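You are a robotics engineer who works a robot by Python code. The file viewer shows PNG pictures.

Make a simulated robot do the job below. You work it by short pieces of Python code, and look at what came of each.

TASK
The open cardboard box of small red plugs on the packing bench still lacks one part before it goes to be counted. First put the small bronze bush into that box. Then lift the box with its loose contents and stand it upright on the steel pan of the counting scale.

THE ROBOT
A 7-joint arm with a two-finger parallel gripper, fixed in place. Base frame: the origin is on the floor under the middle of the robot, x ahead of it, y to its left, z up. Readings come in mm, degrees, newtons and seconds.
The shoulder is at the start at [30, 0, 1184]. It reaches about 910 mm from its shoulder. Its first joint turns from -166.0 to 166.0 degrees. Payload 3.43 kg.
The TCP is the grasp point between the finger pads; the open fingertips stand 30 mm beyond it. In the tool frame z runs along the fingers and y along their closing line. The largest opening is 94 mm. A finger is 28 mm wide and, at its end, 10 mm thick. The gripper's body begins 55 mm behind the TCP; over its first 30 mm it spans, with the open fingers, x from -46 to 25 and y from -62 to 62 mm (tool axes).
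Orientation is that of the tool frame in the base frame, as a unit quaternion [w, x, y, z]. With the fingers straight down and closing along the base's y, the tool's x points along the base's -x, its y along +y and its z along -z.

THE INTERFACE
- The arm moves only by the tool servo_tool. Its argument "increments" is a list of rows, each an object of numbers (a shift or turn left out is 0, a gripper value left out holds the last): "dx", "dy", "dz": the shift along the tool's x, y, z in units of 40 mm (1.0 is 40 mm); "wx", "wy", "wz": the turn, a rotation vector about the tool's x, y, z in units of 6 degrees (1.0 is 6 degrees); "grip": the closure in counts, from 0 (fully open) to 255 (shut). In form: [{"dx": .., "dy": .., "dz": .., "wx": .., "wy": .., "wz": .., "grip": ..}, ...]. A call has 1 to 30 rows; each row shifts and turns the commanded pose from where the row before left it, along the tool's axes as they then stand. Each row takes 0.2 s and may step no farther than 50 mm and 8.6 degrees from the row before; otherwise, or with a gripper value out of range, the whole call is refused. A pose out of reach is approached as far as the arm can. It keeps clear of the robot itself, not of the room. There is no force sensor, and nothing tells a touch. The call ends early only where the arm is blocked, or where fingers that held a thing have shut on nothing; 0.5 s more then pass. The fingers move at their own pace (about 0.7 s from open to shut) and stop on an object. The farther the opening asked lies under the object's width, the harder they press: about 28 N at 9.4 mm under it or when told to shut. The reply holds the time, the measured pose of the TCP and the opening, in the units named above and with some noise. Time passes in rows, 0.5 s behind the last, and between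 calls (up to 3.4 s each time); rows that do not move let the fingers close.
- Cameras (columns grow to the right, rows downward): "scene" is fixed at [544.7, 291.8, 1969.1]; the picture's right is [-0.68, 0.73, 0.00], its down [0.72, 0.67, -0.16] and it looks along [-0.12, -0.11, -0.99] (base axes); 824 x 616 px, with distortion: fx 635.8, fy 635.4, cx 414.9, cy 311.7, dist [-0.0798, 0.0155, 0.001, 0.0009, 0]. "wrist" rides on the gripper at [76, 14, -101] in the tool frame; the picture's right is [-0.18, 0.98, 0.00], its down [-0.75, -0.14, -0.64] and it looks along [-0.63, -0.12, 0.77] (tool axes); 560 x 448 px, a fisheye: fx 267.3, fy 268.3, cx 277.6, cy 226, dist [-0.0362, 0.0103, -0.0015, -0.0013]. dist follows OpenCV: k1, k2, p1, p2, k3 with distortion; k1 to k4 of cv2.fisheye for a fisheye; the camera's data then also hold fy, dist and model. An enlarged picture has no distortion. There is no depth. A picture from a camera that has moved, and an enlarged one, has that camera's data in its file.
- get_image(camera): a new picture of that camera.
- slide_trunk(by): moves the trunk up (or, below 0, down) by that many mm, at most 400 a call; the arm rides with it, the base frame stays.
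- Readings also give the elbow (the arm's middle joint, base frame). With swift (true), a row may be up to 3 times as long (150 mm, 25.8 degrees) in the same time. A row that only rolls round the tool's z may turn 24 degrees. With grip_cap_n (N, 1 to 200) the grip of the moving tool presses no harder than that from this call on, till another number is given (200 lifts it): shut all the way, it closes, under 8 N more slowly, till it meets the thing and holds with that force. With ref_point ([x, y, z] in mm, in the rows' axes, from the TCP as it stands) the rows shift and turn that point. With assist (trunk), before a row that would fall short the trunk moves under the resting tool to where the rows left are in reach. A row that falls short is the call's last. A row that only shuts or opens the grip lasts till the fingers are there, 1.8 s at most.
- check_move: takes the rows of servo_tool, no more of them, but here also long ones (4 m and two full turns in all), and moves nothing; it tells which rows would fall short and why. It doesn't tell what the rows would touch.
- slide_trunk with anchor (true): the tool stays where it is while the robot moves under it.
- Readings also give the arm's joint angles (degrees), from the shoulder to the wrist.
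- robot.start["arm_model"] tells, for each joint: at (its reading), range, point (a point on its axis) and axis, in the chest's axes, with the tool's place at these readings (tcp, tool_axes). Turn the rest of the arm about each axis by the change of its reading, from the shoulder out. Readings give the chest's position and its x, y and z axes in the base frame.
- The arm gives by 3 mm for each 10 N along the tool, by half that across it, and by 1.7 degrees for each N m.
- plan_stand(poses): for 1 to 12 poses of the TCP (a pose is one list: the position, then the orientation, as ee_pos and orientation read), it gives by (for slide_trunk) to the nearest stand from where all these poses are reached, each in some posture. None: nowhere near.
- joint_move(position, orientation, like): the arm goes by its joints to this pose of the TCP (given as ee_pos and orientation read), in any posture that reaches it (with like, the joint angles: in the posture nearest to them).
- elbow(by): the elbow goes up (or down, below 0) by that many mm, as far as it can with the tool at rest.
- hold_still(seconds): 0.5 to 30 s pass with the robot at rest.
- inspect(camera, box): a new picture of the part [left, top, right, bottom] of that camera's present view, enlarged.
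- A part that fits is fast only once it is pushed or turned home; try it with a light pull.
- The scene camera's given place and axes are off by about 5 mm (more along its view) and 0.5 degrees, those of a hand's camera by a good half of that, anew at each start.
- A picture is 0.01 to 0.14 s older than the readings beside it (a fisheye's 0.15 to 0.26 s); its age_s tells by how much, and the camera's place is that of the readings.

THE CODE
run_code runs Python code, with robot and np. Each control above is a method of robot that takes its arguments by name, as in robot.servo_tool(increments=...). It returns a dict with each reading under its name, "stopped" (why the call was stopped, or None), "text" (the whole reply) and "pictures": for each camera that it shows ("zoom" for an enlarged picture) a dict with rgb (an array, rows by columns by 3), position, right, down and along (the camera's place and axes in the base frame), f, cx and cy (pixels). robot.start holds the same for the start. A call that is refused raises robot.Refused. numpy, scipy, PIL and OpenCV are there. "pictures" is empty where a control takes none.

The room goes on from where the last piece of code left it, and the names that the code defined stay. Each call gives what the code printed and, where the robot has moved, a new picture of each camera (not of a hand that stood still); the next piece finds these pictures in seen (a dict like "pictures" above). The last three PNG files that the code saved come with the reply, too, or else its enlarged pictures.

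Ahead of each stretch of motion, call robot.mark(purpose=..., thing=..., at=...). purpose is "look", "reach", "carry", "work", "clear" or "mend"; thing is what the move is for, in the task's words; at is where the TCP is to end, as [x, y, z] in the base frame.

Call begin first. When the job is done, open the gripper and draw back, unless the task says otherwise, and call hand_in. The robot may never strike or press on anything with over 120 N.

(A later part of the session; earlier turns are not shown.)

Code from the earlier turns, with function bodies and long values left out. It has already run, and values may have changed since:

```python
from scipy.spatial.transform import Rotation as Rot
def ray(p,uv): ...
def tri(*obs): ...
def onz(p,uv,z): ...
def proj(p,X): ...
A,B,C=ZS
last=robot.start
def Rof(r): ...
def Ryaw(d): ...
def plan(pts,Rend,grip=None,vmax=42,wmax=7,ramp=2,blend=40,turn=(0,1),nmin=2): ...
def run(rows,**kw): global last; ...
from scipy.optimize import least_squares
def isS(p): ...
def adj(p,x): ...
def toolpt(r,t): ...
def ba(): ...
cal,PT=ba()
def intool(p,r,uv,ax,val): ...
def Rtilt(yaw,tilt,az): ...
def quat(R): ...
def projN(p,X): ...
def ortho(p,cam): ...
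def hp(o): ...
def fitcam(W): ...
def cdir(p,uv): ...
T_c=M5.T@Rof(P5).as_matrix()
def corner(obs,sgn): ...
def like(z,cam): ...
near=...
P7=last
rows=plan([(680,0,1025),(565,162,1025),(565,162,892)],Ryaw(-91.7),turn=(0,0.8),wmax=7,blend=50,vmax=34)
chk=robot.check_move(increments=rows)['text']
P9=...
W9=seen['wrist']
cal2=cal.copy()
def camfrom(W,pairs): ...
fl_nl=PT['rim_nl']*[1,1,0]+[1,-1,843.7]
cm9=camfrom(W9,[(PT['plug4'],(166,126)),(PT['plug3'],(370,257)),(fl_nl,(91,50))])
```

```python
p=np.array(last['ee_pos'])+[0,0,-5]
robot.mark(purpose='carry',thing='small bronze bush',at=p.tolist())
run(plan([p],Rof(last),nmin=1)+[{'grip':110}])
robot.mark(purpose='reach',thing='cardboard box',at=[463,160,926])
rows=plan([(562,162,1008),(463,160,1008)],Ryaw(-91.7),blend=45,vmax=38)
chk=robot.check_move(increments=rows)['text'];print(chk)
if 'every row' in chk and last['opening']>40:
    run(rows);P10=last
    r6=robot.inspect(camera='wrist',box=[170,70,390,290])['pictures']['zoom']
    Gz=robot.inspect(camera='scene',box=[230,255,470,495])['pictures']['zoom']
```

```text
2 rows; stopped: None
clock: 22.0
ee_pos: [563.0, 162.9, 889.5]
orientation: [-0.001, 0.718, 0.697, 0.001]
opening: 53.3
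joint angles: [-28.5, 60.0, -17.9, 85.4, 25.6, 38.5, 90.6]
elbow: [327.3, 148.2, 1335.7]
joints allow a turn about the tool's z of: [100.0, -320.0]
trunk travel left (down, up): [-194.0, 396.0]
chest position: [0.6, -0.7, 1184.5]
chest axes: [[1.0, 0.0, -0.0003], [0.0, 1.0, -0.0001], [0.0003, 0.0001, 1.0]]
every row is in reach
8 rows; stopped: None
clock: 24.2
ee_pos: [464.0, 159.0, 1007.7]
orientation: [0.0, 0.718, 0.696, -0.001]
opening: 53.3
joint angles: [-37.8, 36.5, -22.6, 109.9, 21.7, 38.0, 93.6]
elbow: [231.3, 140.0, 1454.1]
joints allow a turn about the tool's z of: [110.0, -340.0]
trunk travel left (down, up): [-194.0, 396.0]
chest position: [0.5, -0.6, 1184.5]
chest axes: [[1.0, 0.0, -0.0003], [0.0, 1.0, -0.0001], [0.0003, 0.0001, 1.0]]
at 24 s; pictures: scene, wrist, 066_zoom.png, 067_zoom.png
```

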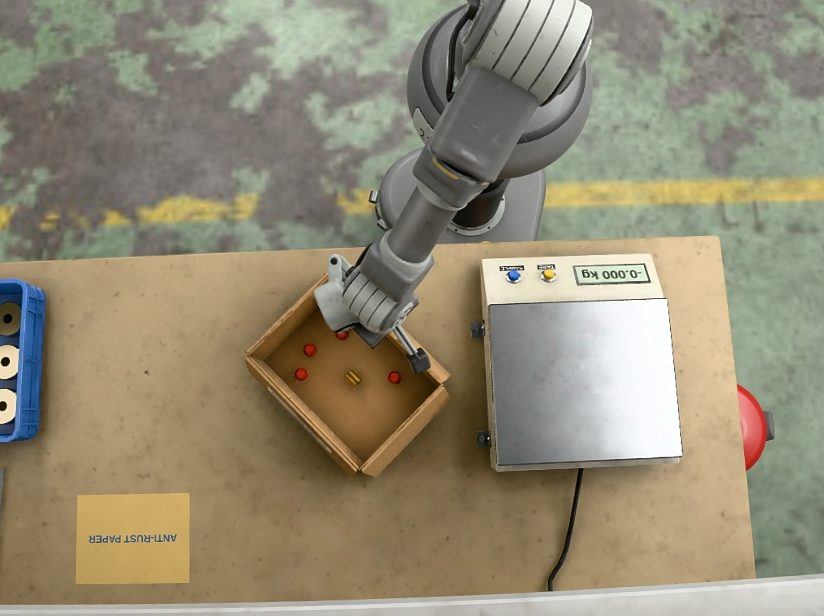

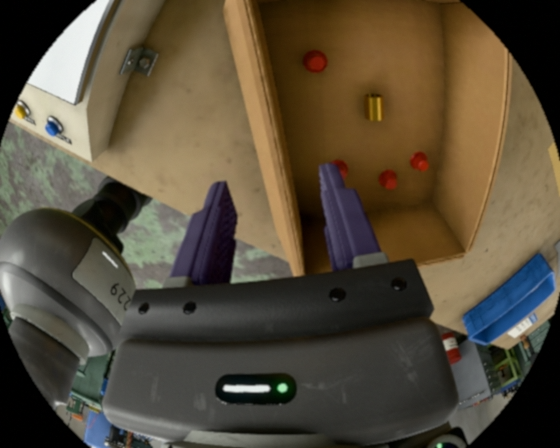

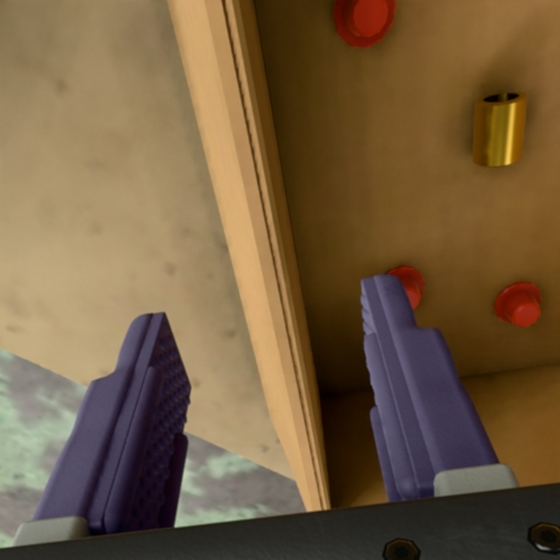

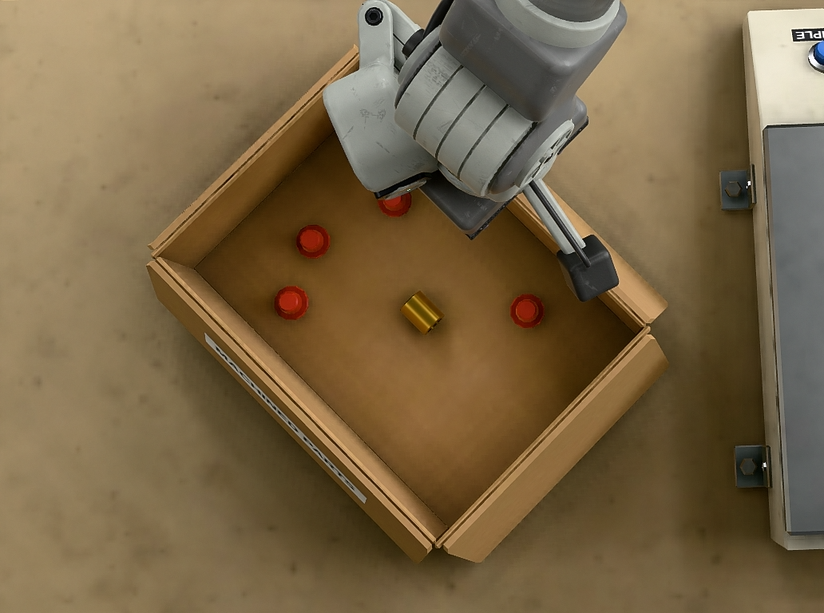

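```python
W10=seen['wrist']
pb=onz(adj(Gz,cal),(421,313),853.5);print('bush',pb)
cm10=camfrom(W10,[(PT['plug4'],(317,60)),(PT['plug3'],(422,164)),(PT['plug2'],(390,183)),(pb,(374,107)),(PT['rim_fr'],(466,252)),(PT['pan_tl'],(76,103)),(PT['bolt1'],(145,62))])
def toolframe(cm):
    Mc=np.c_[cm['right'],cm['down'],cm['along']];Rt=Mc@T_c
    return cm['position']+Mc@near-Rt@[13.5,0,30],Rt
tc,Rt=toolframe(cm10);print('tcp in table frame',tc,'reading',P10['ee_pos'],np.degrees(np.arctan2(Rt[1,0],Rt[0,0])))
rr=like(r6,cm10)
for nm,uvs,z in (('inner rim',[(239,0),(327,500)],941),('flap top outer',[(208,0),(311,500)],941),('flap low',[(167,0),(303,500)],857),('floor',[(255,0),(319,390)],843.7)):
    print(nm,[onz(rr,uv,z) for uv in uvs])
panc=np.mean([PT[k] for k in ('pan_tl','pan_tr','pan_bl','pan_br')],0);boxc=np.mean([PT[k] for k in ('rim_nr','rim_nl','rim_fr','rim_fl')],0);print(panc,boxc)
print(robot.check_move(increments=plan([(464,159,926),(464,159,1070),(240,380,1070),(240,380,1016)],Ryaw(-45),turn=(0.4,0.9),vmax=48))['text'])
```

```text
bush [570.9 167.5 853.5]
res [-0.1  1.2  0.7  0.9  0.8  0.3 -0.7 -0.8 -0.6 -0.7 -0.1 -0.6 -0.4 -0.2
 -0.2 -0.2  0.3] cam [ 490.4  243.5 1108.1] minus given [9.6 8.7 0.7]
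tcp in table frame [ 472.1  161.1 1006.4] reading [464.0, 159.0, 1007.7] 88.48245086600937
inner rim [array([480.3, 236.1, 941. ]), array([474. ,  47.3, 941. ])]
flap top outer [array([472.9, 237.7, 941. ]), array([466.8,  48.8, 941. ])]
flap low [array([449.3, 237.9, 857. ]), array([449.4, -47.9, 857. ])]
floor [array([480.5, 230.4, 843.7]), array([474.7,  35.3, 843.7])]
[313.  456.5 930.5] [568.  158.4 941.1]
every row is in reach
at 24 s; pictures: scene, wrist
```

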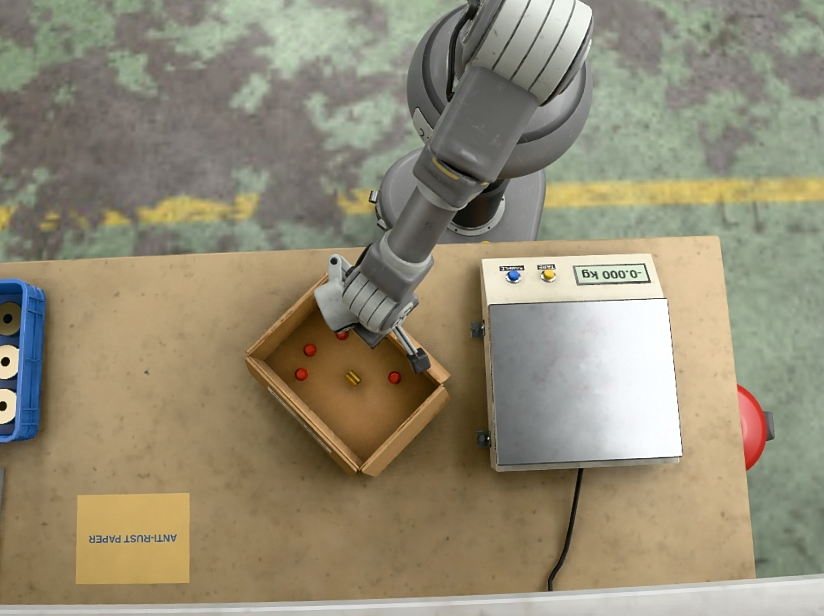

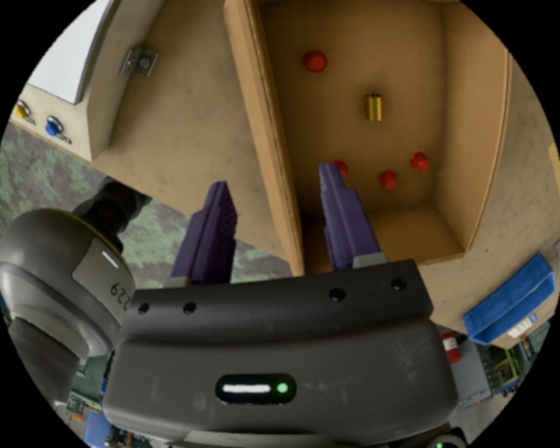

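```python
robot.mark(purpose='reach',thing='cardboard box',at=[463,158.5,924])
run(plan([(463,158.5,924)],Ryaw(-91.8),vmax=25)+[{},{'grip':255}]);P11=last
W11=robot.get_image(camera='wrist')['pictures']['wrist']
r7=robot.inspect(camera='wrist',box=[170,70,390,290])['pictures']['zoom']
Gz2=robot.inspect(camera='scene',box=[230,255,470,495])['pictures']['zoom']
```

```text
8 rows; stopped: None
clock: 26.7
ee_pos: [464.6, 160.4, 924.3]
orientation: [-0.003, 0.718, 0.696, -0.004]
opening: 21.7
joint angles: [-33.6, 46.5, -17.1, 109.0, 26.5, 29.0, 89.6]
elbow: [278.0, 150.9, 1408.8]
joints allow a turn about the tool's z of: [110.0, -340.0]
trunk travel left (down, up): [-194.0, 396.0]
chest position: [0.4, -0.7, 1184.5]
chest axes: [[1.0, 0.0, -0.0002], [0.0, 1.0, -0.0001], [0.0002, 0.0001, 1.0]]
at 27 s; pictures: scene, wrist, 073_zoom.png, 074_zoom.png
```

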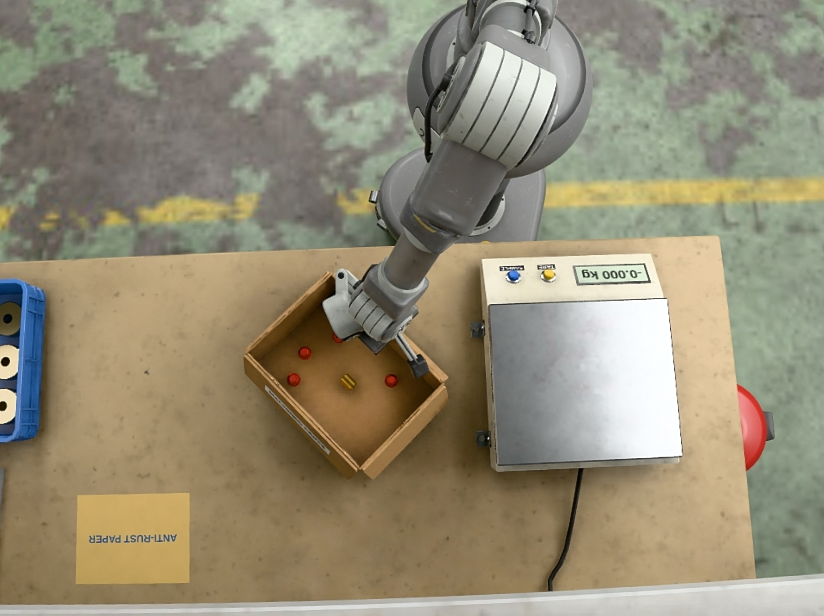

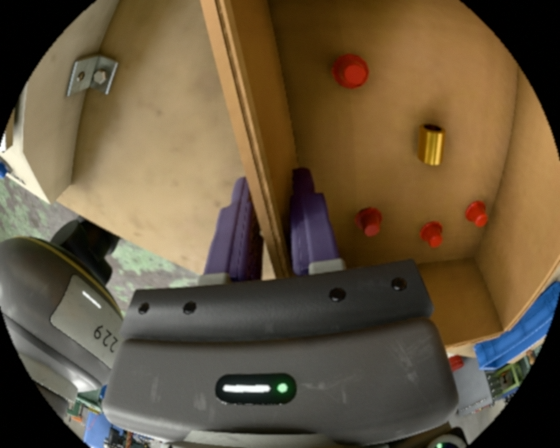

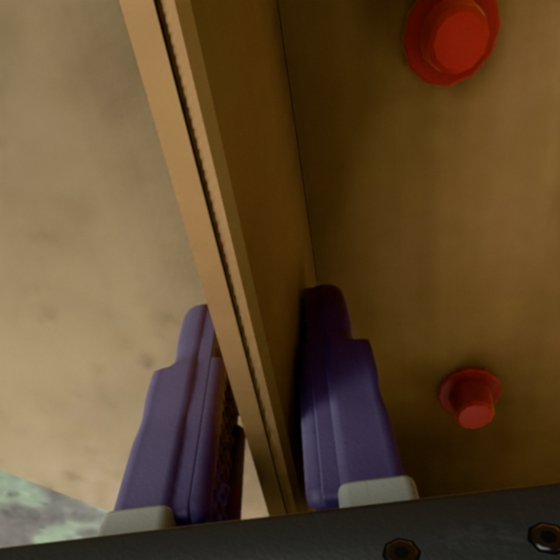

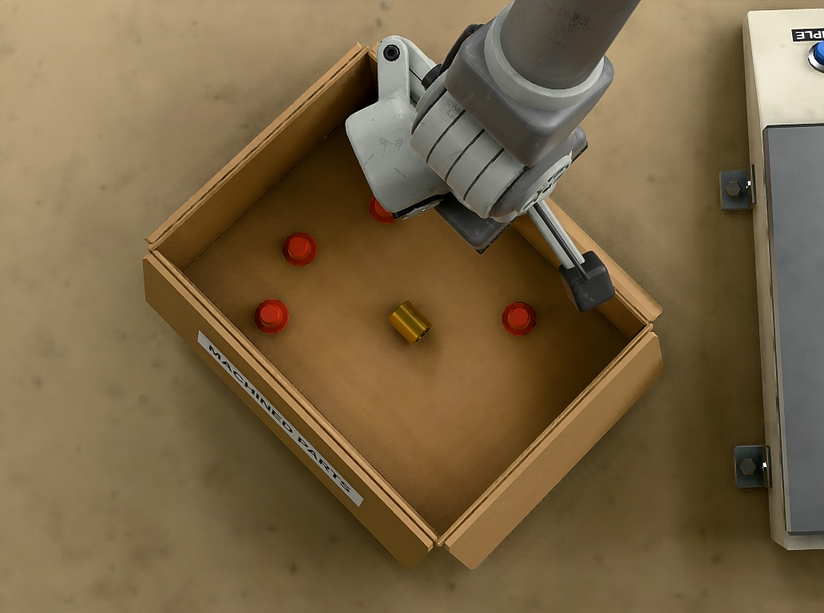

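```python
Ac=adj(A,cal)
BM={k:PT[k].copy() for k in ('rim_nr','rim_nl','rim_fr','rim_fl','floor_fr','plug1','plug2','plug3','plug4')}
ref_uv=dict(rim_nr=((366,55),941.1),rim_fr=((160,258),941.1),rim_nl=((645,329),941.1),rim_fl=((438,542),941.1),floor_fr=((196,268),843.7),
  f_fr=((160,302),858),f_fl=((421,562),858),f_lf=((481,562),858),f_ln=((668,362),858),f_nl=((667,305),858),plug2=((311,239),862.8),plug3=((288,301),862.8),plug4=((526,311),862.8))
BS={k:onz(Ac,uv,z) for k,(uv,z) in ref_uv.items()}
c0=np.array([568,158.4,840.])
def fitbox(obs,x0=None):
    def res(x):
        R=Rot.from_rotvec(np.radians(x[3:]))
        return np.concatenate([(proj(cam,R.apply(X-c0)+x[:3])-uv)/sg for cam,X,uv,sg in obs])
    o=least_squares(res,np.r_[c0,0,0,0] if x0 is None else x0,loss='soft_l1')
    R=Rot.from_rotvec(np.radians(o.x[3:]))
    print('box bottom centre',o.x[:3],'yaw,pitch,roll',R.as_euler('ZYX',degrees=True),'rms',round(o.fun.std(),2));return o.x[:3],R
g2=adj(Gz2,cal)
so=[(g2,BS[k],uv,1.5) for k,uv in dict(rim_nr=(368,52),rim_fr=(157,250),rim_nl=(647,327),rim_fl=(438,539),floor_fr=(184,270),f_fr=(145,301),f_fl=(412,567),f_lf=(473,569),f_ln=(662,370),f_nl=(661,313),plug2=(300,247),plug3=(271,314),plug4=(520,317)).items()]
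bp,bR=fitbox(so)
cm11=adj(W11,cal2);cm11['position']=cm11['position']+(cm10['position']-adj(W10,cal2)['position'])
print('bolt',proj(cm11,PT['bolt1']))
wo=[(cm11,BM[k],uv,1) for k,uv in dict(plug4=(354,71),plug1=(372,228),plug2=(436,241),plug3=(481,219),floor_fr=(475,258),rim_fr=(503,331)).items()]
fitbox(wo);bp,bR=fitbox(so+wo)
```

```text
box bottom centre [575.4 157.8 848.8] yaw,pitch,roll [-0.2 -5.9 -0.1] rms 1.99
bolt [99.4 76.6]
box bottom centre [580.9 158.6 849.1] yaw,pitch,roll [-0.1 -6.9 -1.3] rms 1.73
box bottom centre [578.  159.9 852.6] yaw,pitch,roll [ 0.1 -7.2  1. ] rms 2.42
at 27 s; pictures: none, as the robot has not moved
```

```python
Rl=Rot.from_euler('y',6,degrees=True)*Ryaw(-91.8)
robot.mark(purpose='carry',thing='cardboard box',at=[238,384,1016])
run(plan([(464,160,968)],Rl,vmax=16));P12=last
W12=robot.get_image(camera='wrist')['pictures']['wrist']
r8=robot.inspect(camera='wrist',box=[170,70,390,290])['pictures']['zoom']
Gz3=robot.inspect(camera='scene',box=[230,255,470,495])['pictures']['zoom']
```

```text
4 rows; stopped: None
clock: 28.1
ee_pos: [463.9, 157.9, 967.3]
orientation: [-0.034, 0.717, 0.695, -0.036]
opening: 21.7
joint angles: [-34.4, 42.8, -19.7, 106.2, 23.6, 40.7, 91.6]
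elbow: [265.0, 144.9, 1424.4]
joints allow a turn about the tool's z of: [110.0, -330.0]
trunk travel left (down, up): [-194.0, 396.0]
chest position: [0.8, -0.6, 1184.5]
chest axes: [[1.0, 0.0, -0.0005], [0.0, 1.0, -0.0001], [0.0005, 0.0001, 1.0]]
at 28 s; pictures: scene, wrist, 078_zoom.png, 079_zoom.png
```

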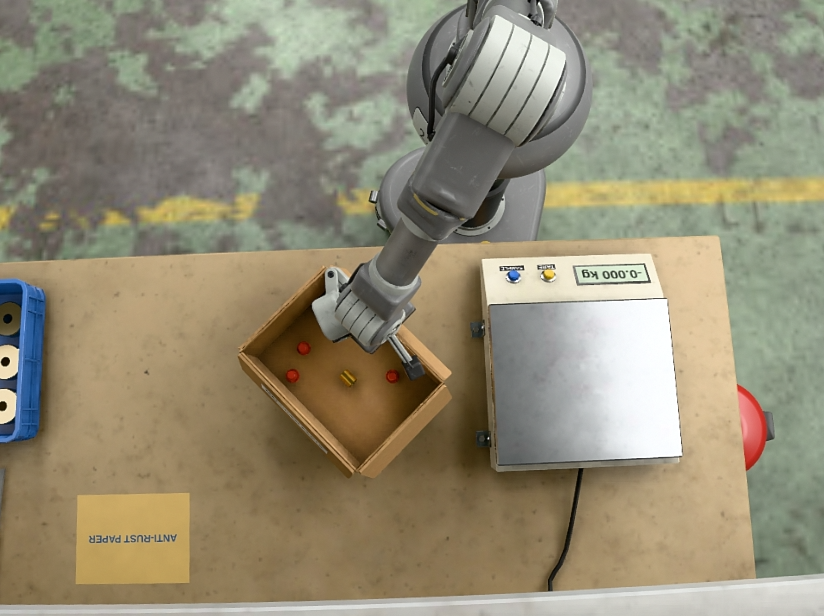

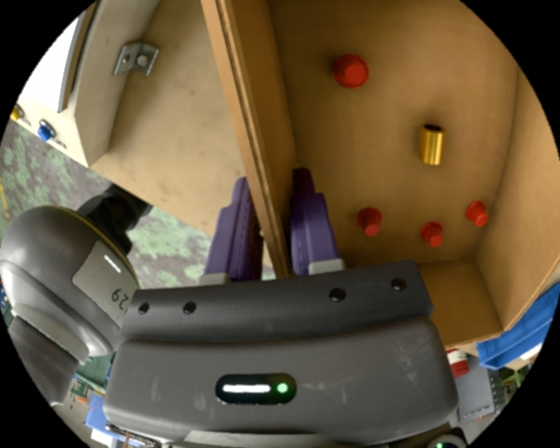

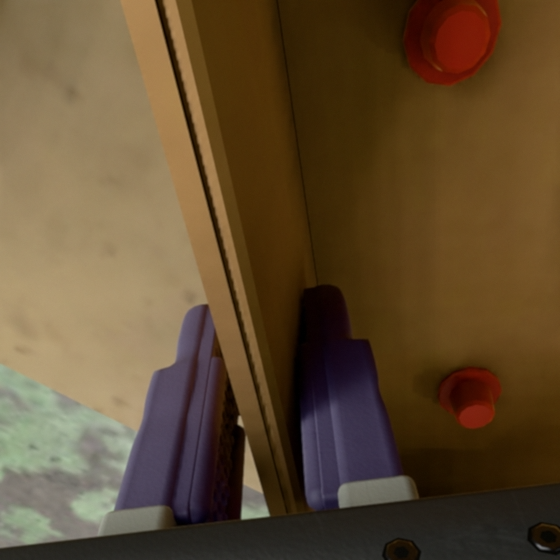

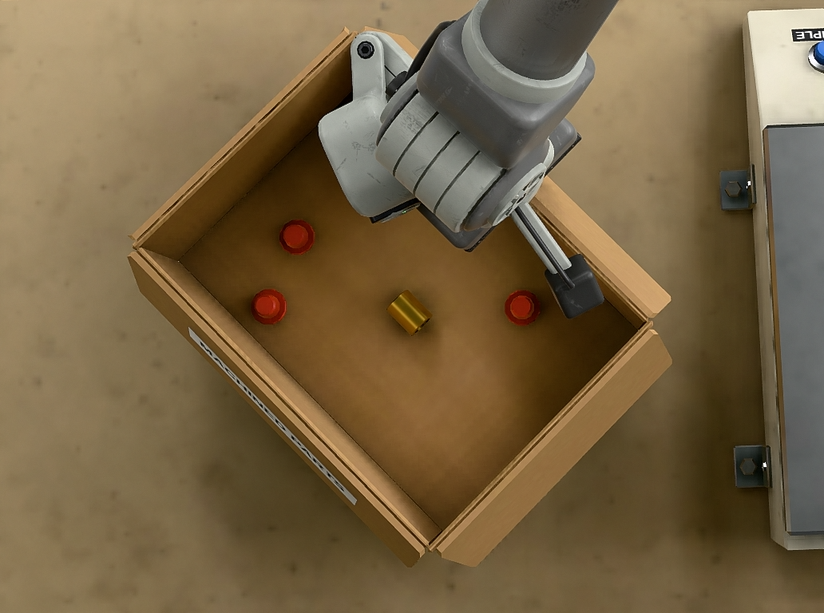

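```python
g3=adj(Gz3,cal)
so=[(g3,BS[k],uv,1.5) for k,uv in dict(rim_fr=(140,248),rim_nl=(646,323),rim_fl=(429,545),floor_fr=(178,260),f_fr=(136,286),f_fl=(412,566),f_lf=(473,566),f_ln=(672,360),f_nl=(671,299),plug2=(295,234),plug3=(267,304),plug4=(521,307)).items()]
bp,bR=fitbox(so)
e=(PT['pan_tr']-PT['pan_tl'])+(PT['pan_br']-PT['pan_bl']);pan_ang=np.degrees(np.arctan2(e[1],e[0]))
dyaw=pan_ang-(88.3+bR.as_euler('ZYX',degrees=True)[0]);print(pan_ang,dyaw)
off=np.array([6,2,0.])
Rz=Rot.from_euler('z',dyaw,degrees=True)
tgt=panc-Rz.apply(bp-(np.array(P12['ee_pos'])+off))-off;print('target',tgt)
Rend=Rz*Rl
rows=plan([(464,160,1055),(tgt[0],tgt[1],1055),(tgt[0],tgt[1],1030)],Rend,turn=(0.2,0.92),vmax=30,wmax=5,blend=35,ramp=3)
chk=robot.check_move(increments=rows)['text'];print(chk,len(rows))
if 'every row' in chk and abs(tgt[2]-1015)<10:
    robot.mark(purpose='carry',thing='cardboard box',at=tgt.tolist())
    run(rows);P13=last
    Gz4=robot.inspect(camera='scene',box=[450,240,720,490])['pictures']['zoom']
```

```text
box bottom centre [568.6 156.4 885.9] yaw,pitch,roll [-0.1 -0.7 -0.1] rms 2.24
135.0636332716043 46.85060433230339
target [ 236.9  384.9 1011.9]
every row is in reach 17
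17 rows; stopped: None
clock: 32.0
ee_pos: [234.1, 385.1, 1026.2]
orientation: [-0.016, 0.382, 0.923, -0.05]
opening: 21.7
joint angles: [-68.5, 31.7, -8.9, 111.0, 8.5, 43.8, 99.1]
elbow: [116.2, 205.5, 1474.0]
joints allow a turn about the tool's z of: [120.0, -330.0]
trunk travel left (down, up): [-194.0, 396.0]
chest position: [0.4, -0.4, 1184.5]
chest axes: [[1.0, 0.0, -0.0002], [0.0, 1.0, -0.0003], [0.0002, 0.0003, 1.0]]
at 32 s; pictures: scene, wrist, 083_zoom.png
```

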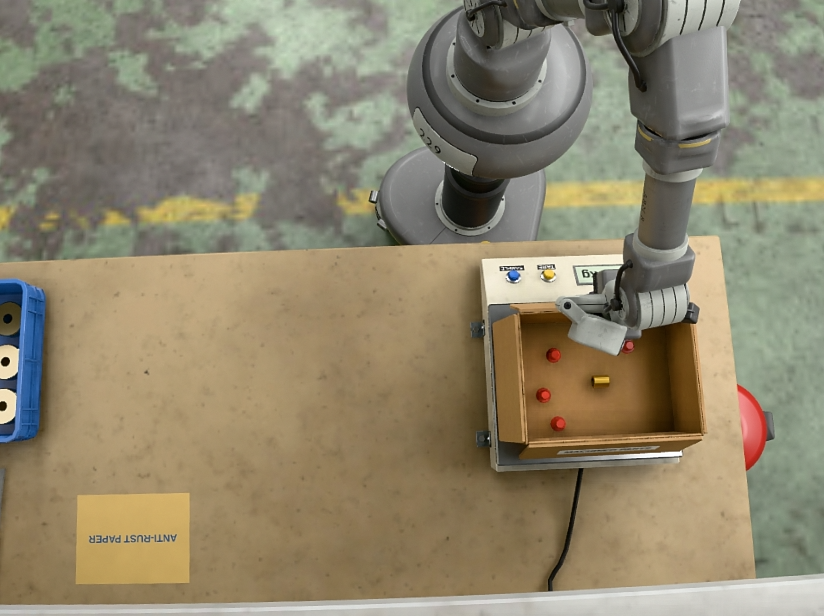

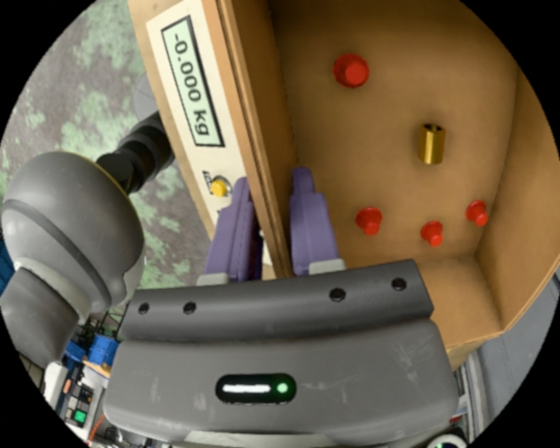

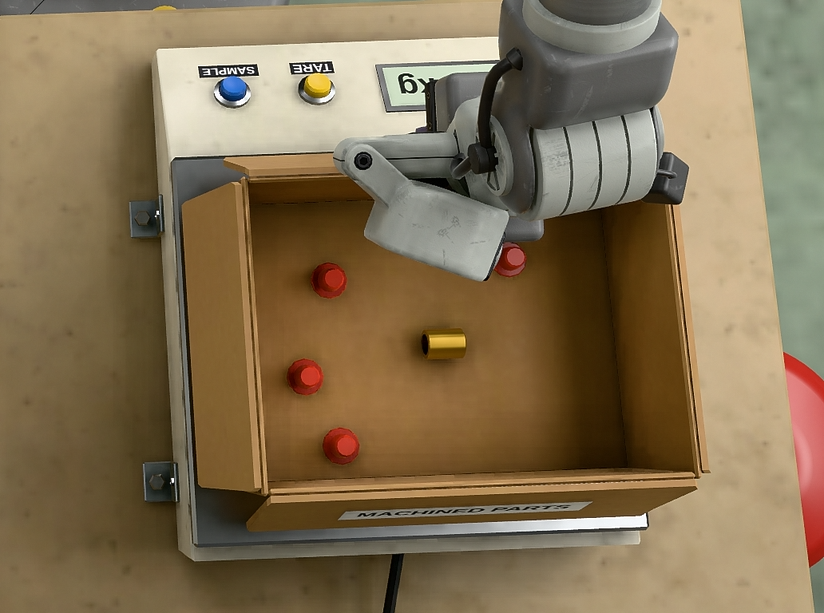

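```python
g4=adj(Gz4,cal)
BS['plug1']=onz(Ac,(393,197),862.8);BS['f_nr']=onz(Ac,(410,52),858)
so=[(g4,BS[k],uv,1.5) for k,uv in dict(rim_nr=(248,180),rim_fr=(268,489),rim_fl=(695,473),f_fr=(247,529),f_nr=(224,159),plug1=(333,279),plug2=(309,377),plug3=(345,446),plug4=(517,258)).items()]
bp,bR=fitbox(so,np.r_[panc,0,0,46]);print('pan',panc,'diff',panc-bp)
```

```text
box bottom centre [309.6 459.6 946.5] yaw,pitch,roll [46.1 -1.3 -0.1] rms 2.65
pan [313.  456.5 930.5] diff [  3.5  -3.1 -16. ]
at 32 s; pictures: none, as the robot has not moved
```

```python
p=np.array(last['ee_pos'])+[3,-3,-14.5]
Rn=Rot.from_rotvec(np.radians(0.7)*np.array([-.707,.707,0]))*Rof(last)
robot.mark(purpose='carry',thing='cardboard box',at=p.tolist())
run(plan([p],Rn,vmax=6));P14=last
r9=robot.inspect(camera='wrist',box=[130,10,330,210])['pictures']['zoom']
```

```text
4 rows; stopped: None
clock: 33.0
ee_pos: [236.4, 381.3, 1017.8]
orientation: [-0.018, 0.38, 0.924, -0.048]
opening: 21.7
joint angles: [-67.5, 32.9, -8.5, 111.5, 8.9, 42.0, 98.0]
elbow: [125.3, 209.5, 1471.1]
joints allow a turn about the tool's z of: [120.0, -330.0]
trunk travel left (down, up): [-194.0, 396.0]
chest position: [0.1, -0.1, 1184.5]
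chest axes: [[1.0, 0.0001, 0.0001], [-0.0001, 1.0, 0.0], [-0.0001, 0.0, 1.0]]
at 33 s; pictures: scene, wrist, 086_zoom.png
```

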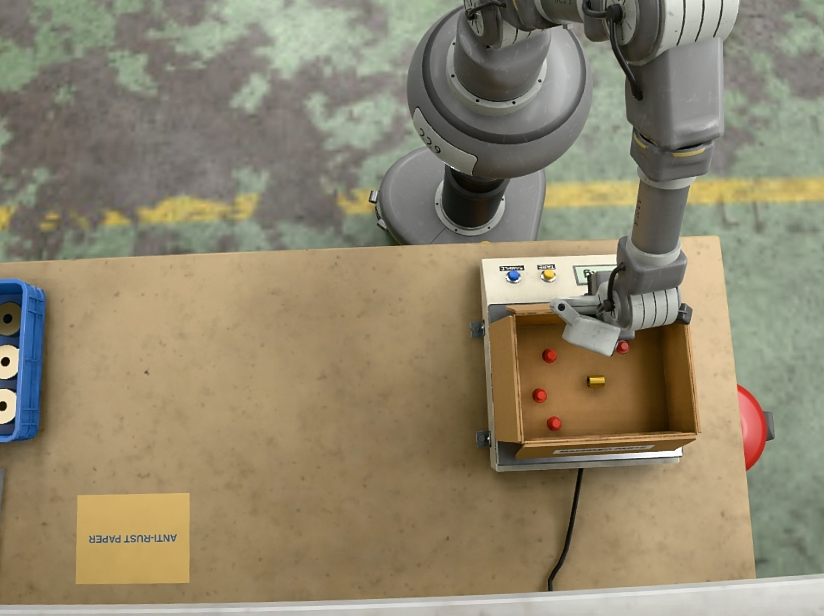

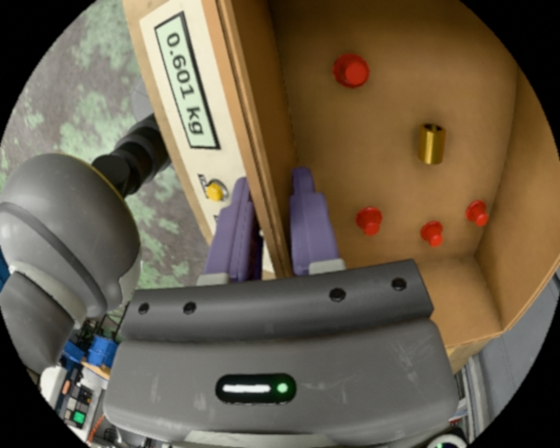

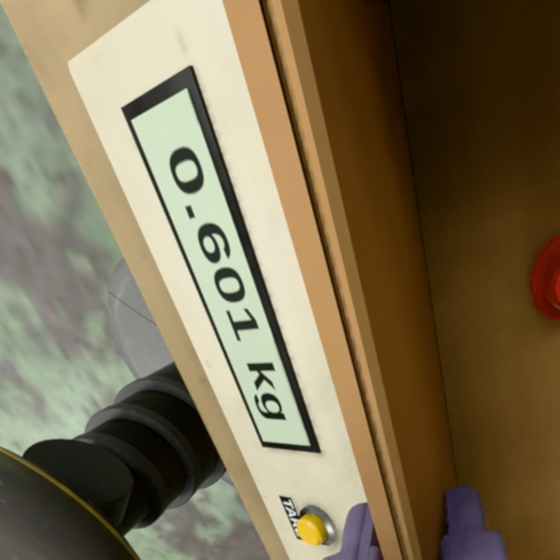

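```python
robot.mark(purpose='clear',thing='cardboard box',at=[240,385,1165])
rows=[{'grip':90}]+plan([(240,385,1170)],Rof(last),vmax=35)
for r in rows[4:]: r['grip']=0
chk=robot.check_move(increments=rows)['text'];print(chk)
if 'every row' in chk:
    run(rows)
    robot.inspect(camera='wrist',box=[130,10,450,230])
    Gz5=robot.inspect(camera='scene',box=[450,240,720,490])['pictures']['zoom']
```

```text
every row is in reach
8 rows; stopped: None
clock: 35.6
ee_pos: [243.0, 386.5, 1165.1]
orientation: [-0.02, 0.38, 0.923, -0.051]
opening: 93.8
joint angles: [-68.6, 19.9, -10.1, 102.1, 5.3, 64.6, 101.1]
elbow: [94.4, 142.2, 1511.4]
joints allow a turn about the tool's z of: [120.0, -330.0]
trunk travel left (down, up): [-194.0, 396.0]
chest position: [0.5, 0.1, 1184.4]
chest axes: [[1.0, 0.0, -0.0001], [0.0, 1.0, -0.0002], [0.0001, 0.0002, 1.0]]
at 36 s; pictures: scene, wrist, 090_zoom.png, 091_zoom.png
```

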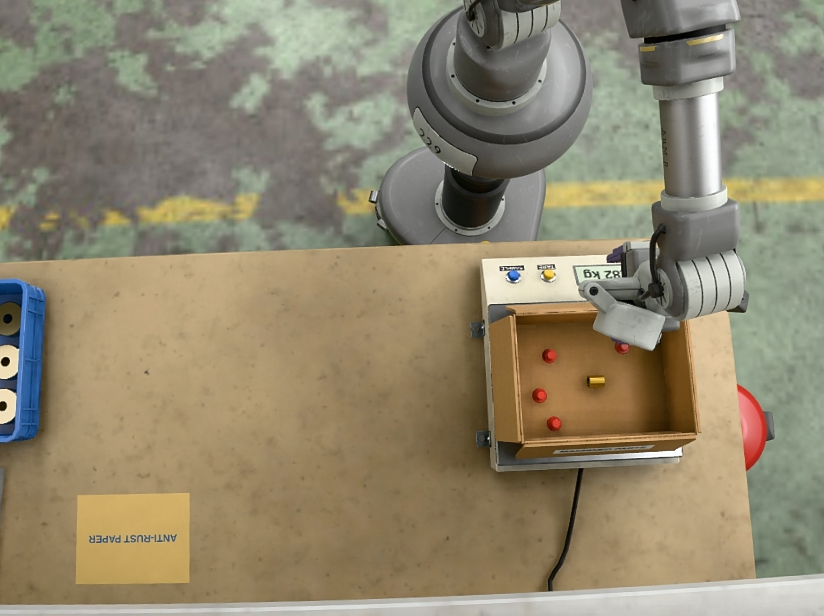

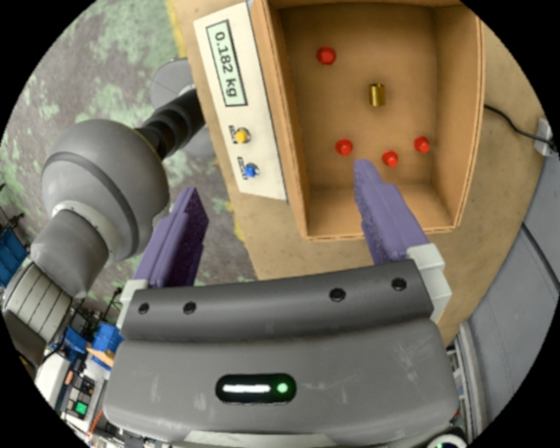

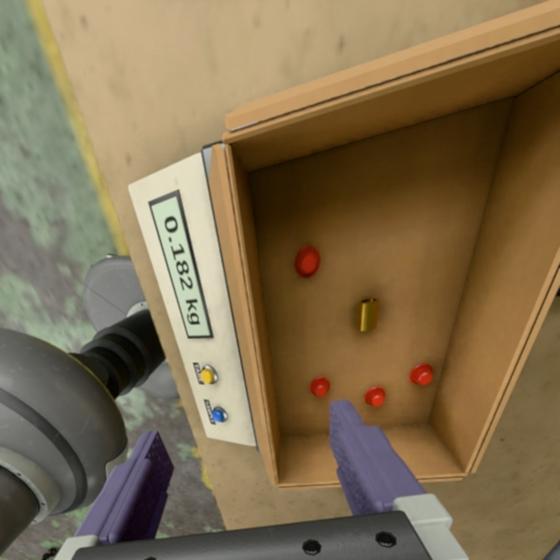

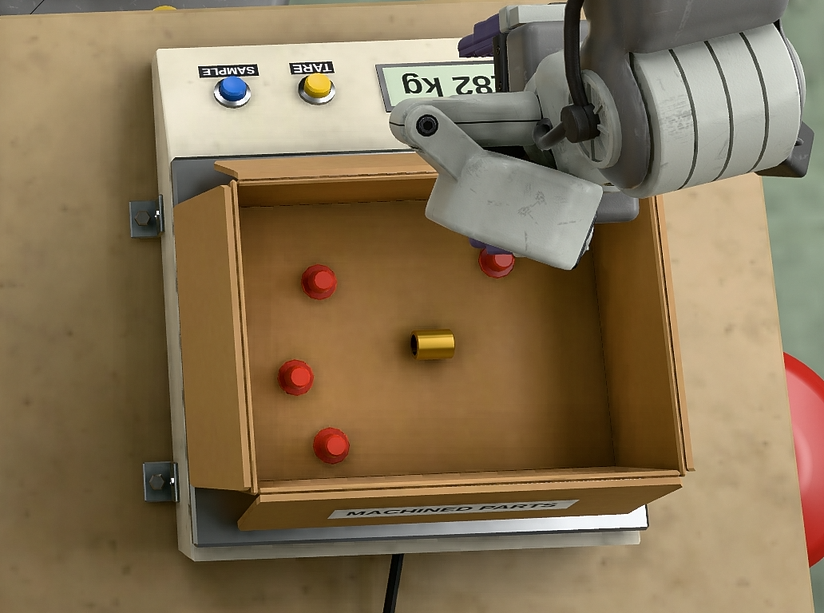

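Request:
hand_in()

```text
Handed in.
```

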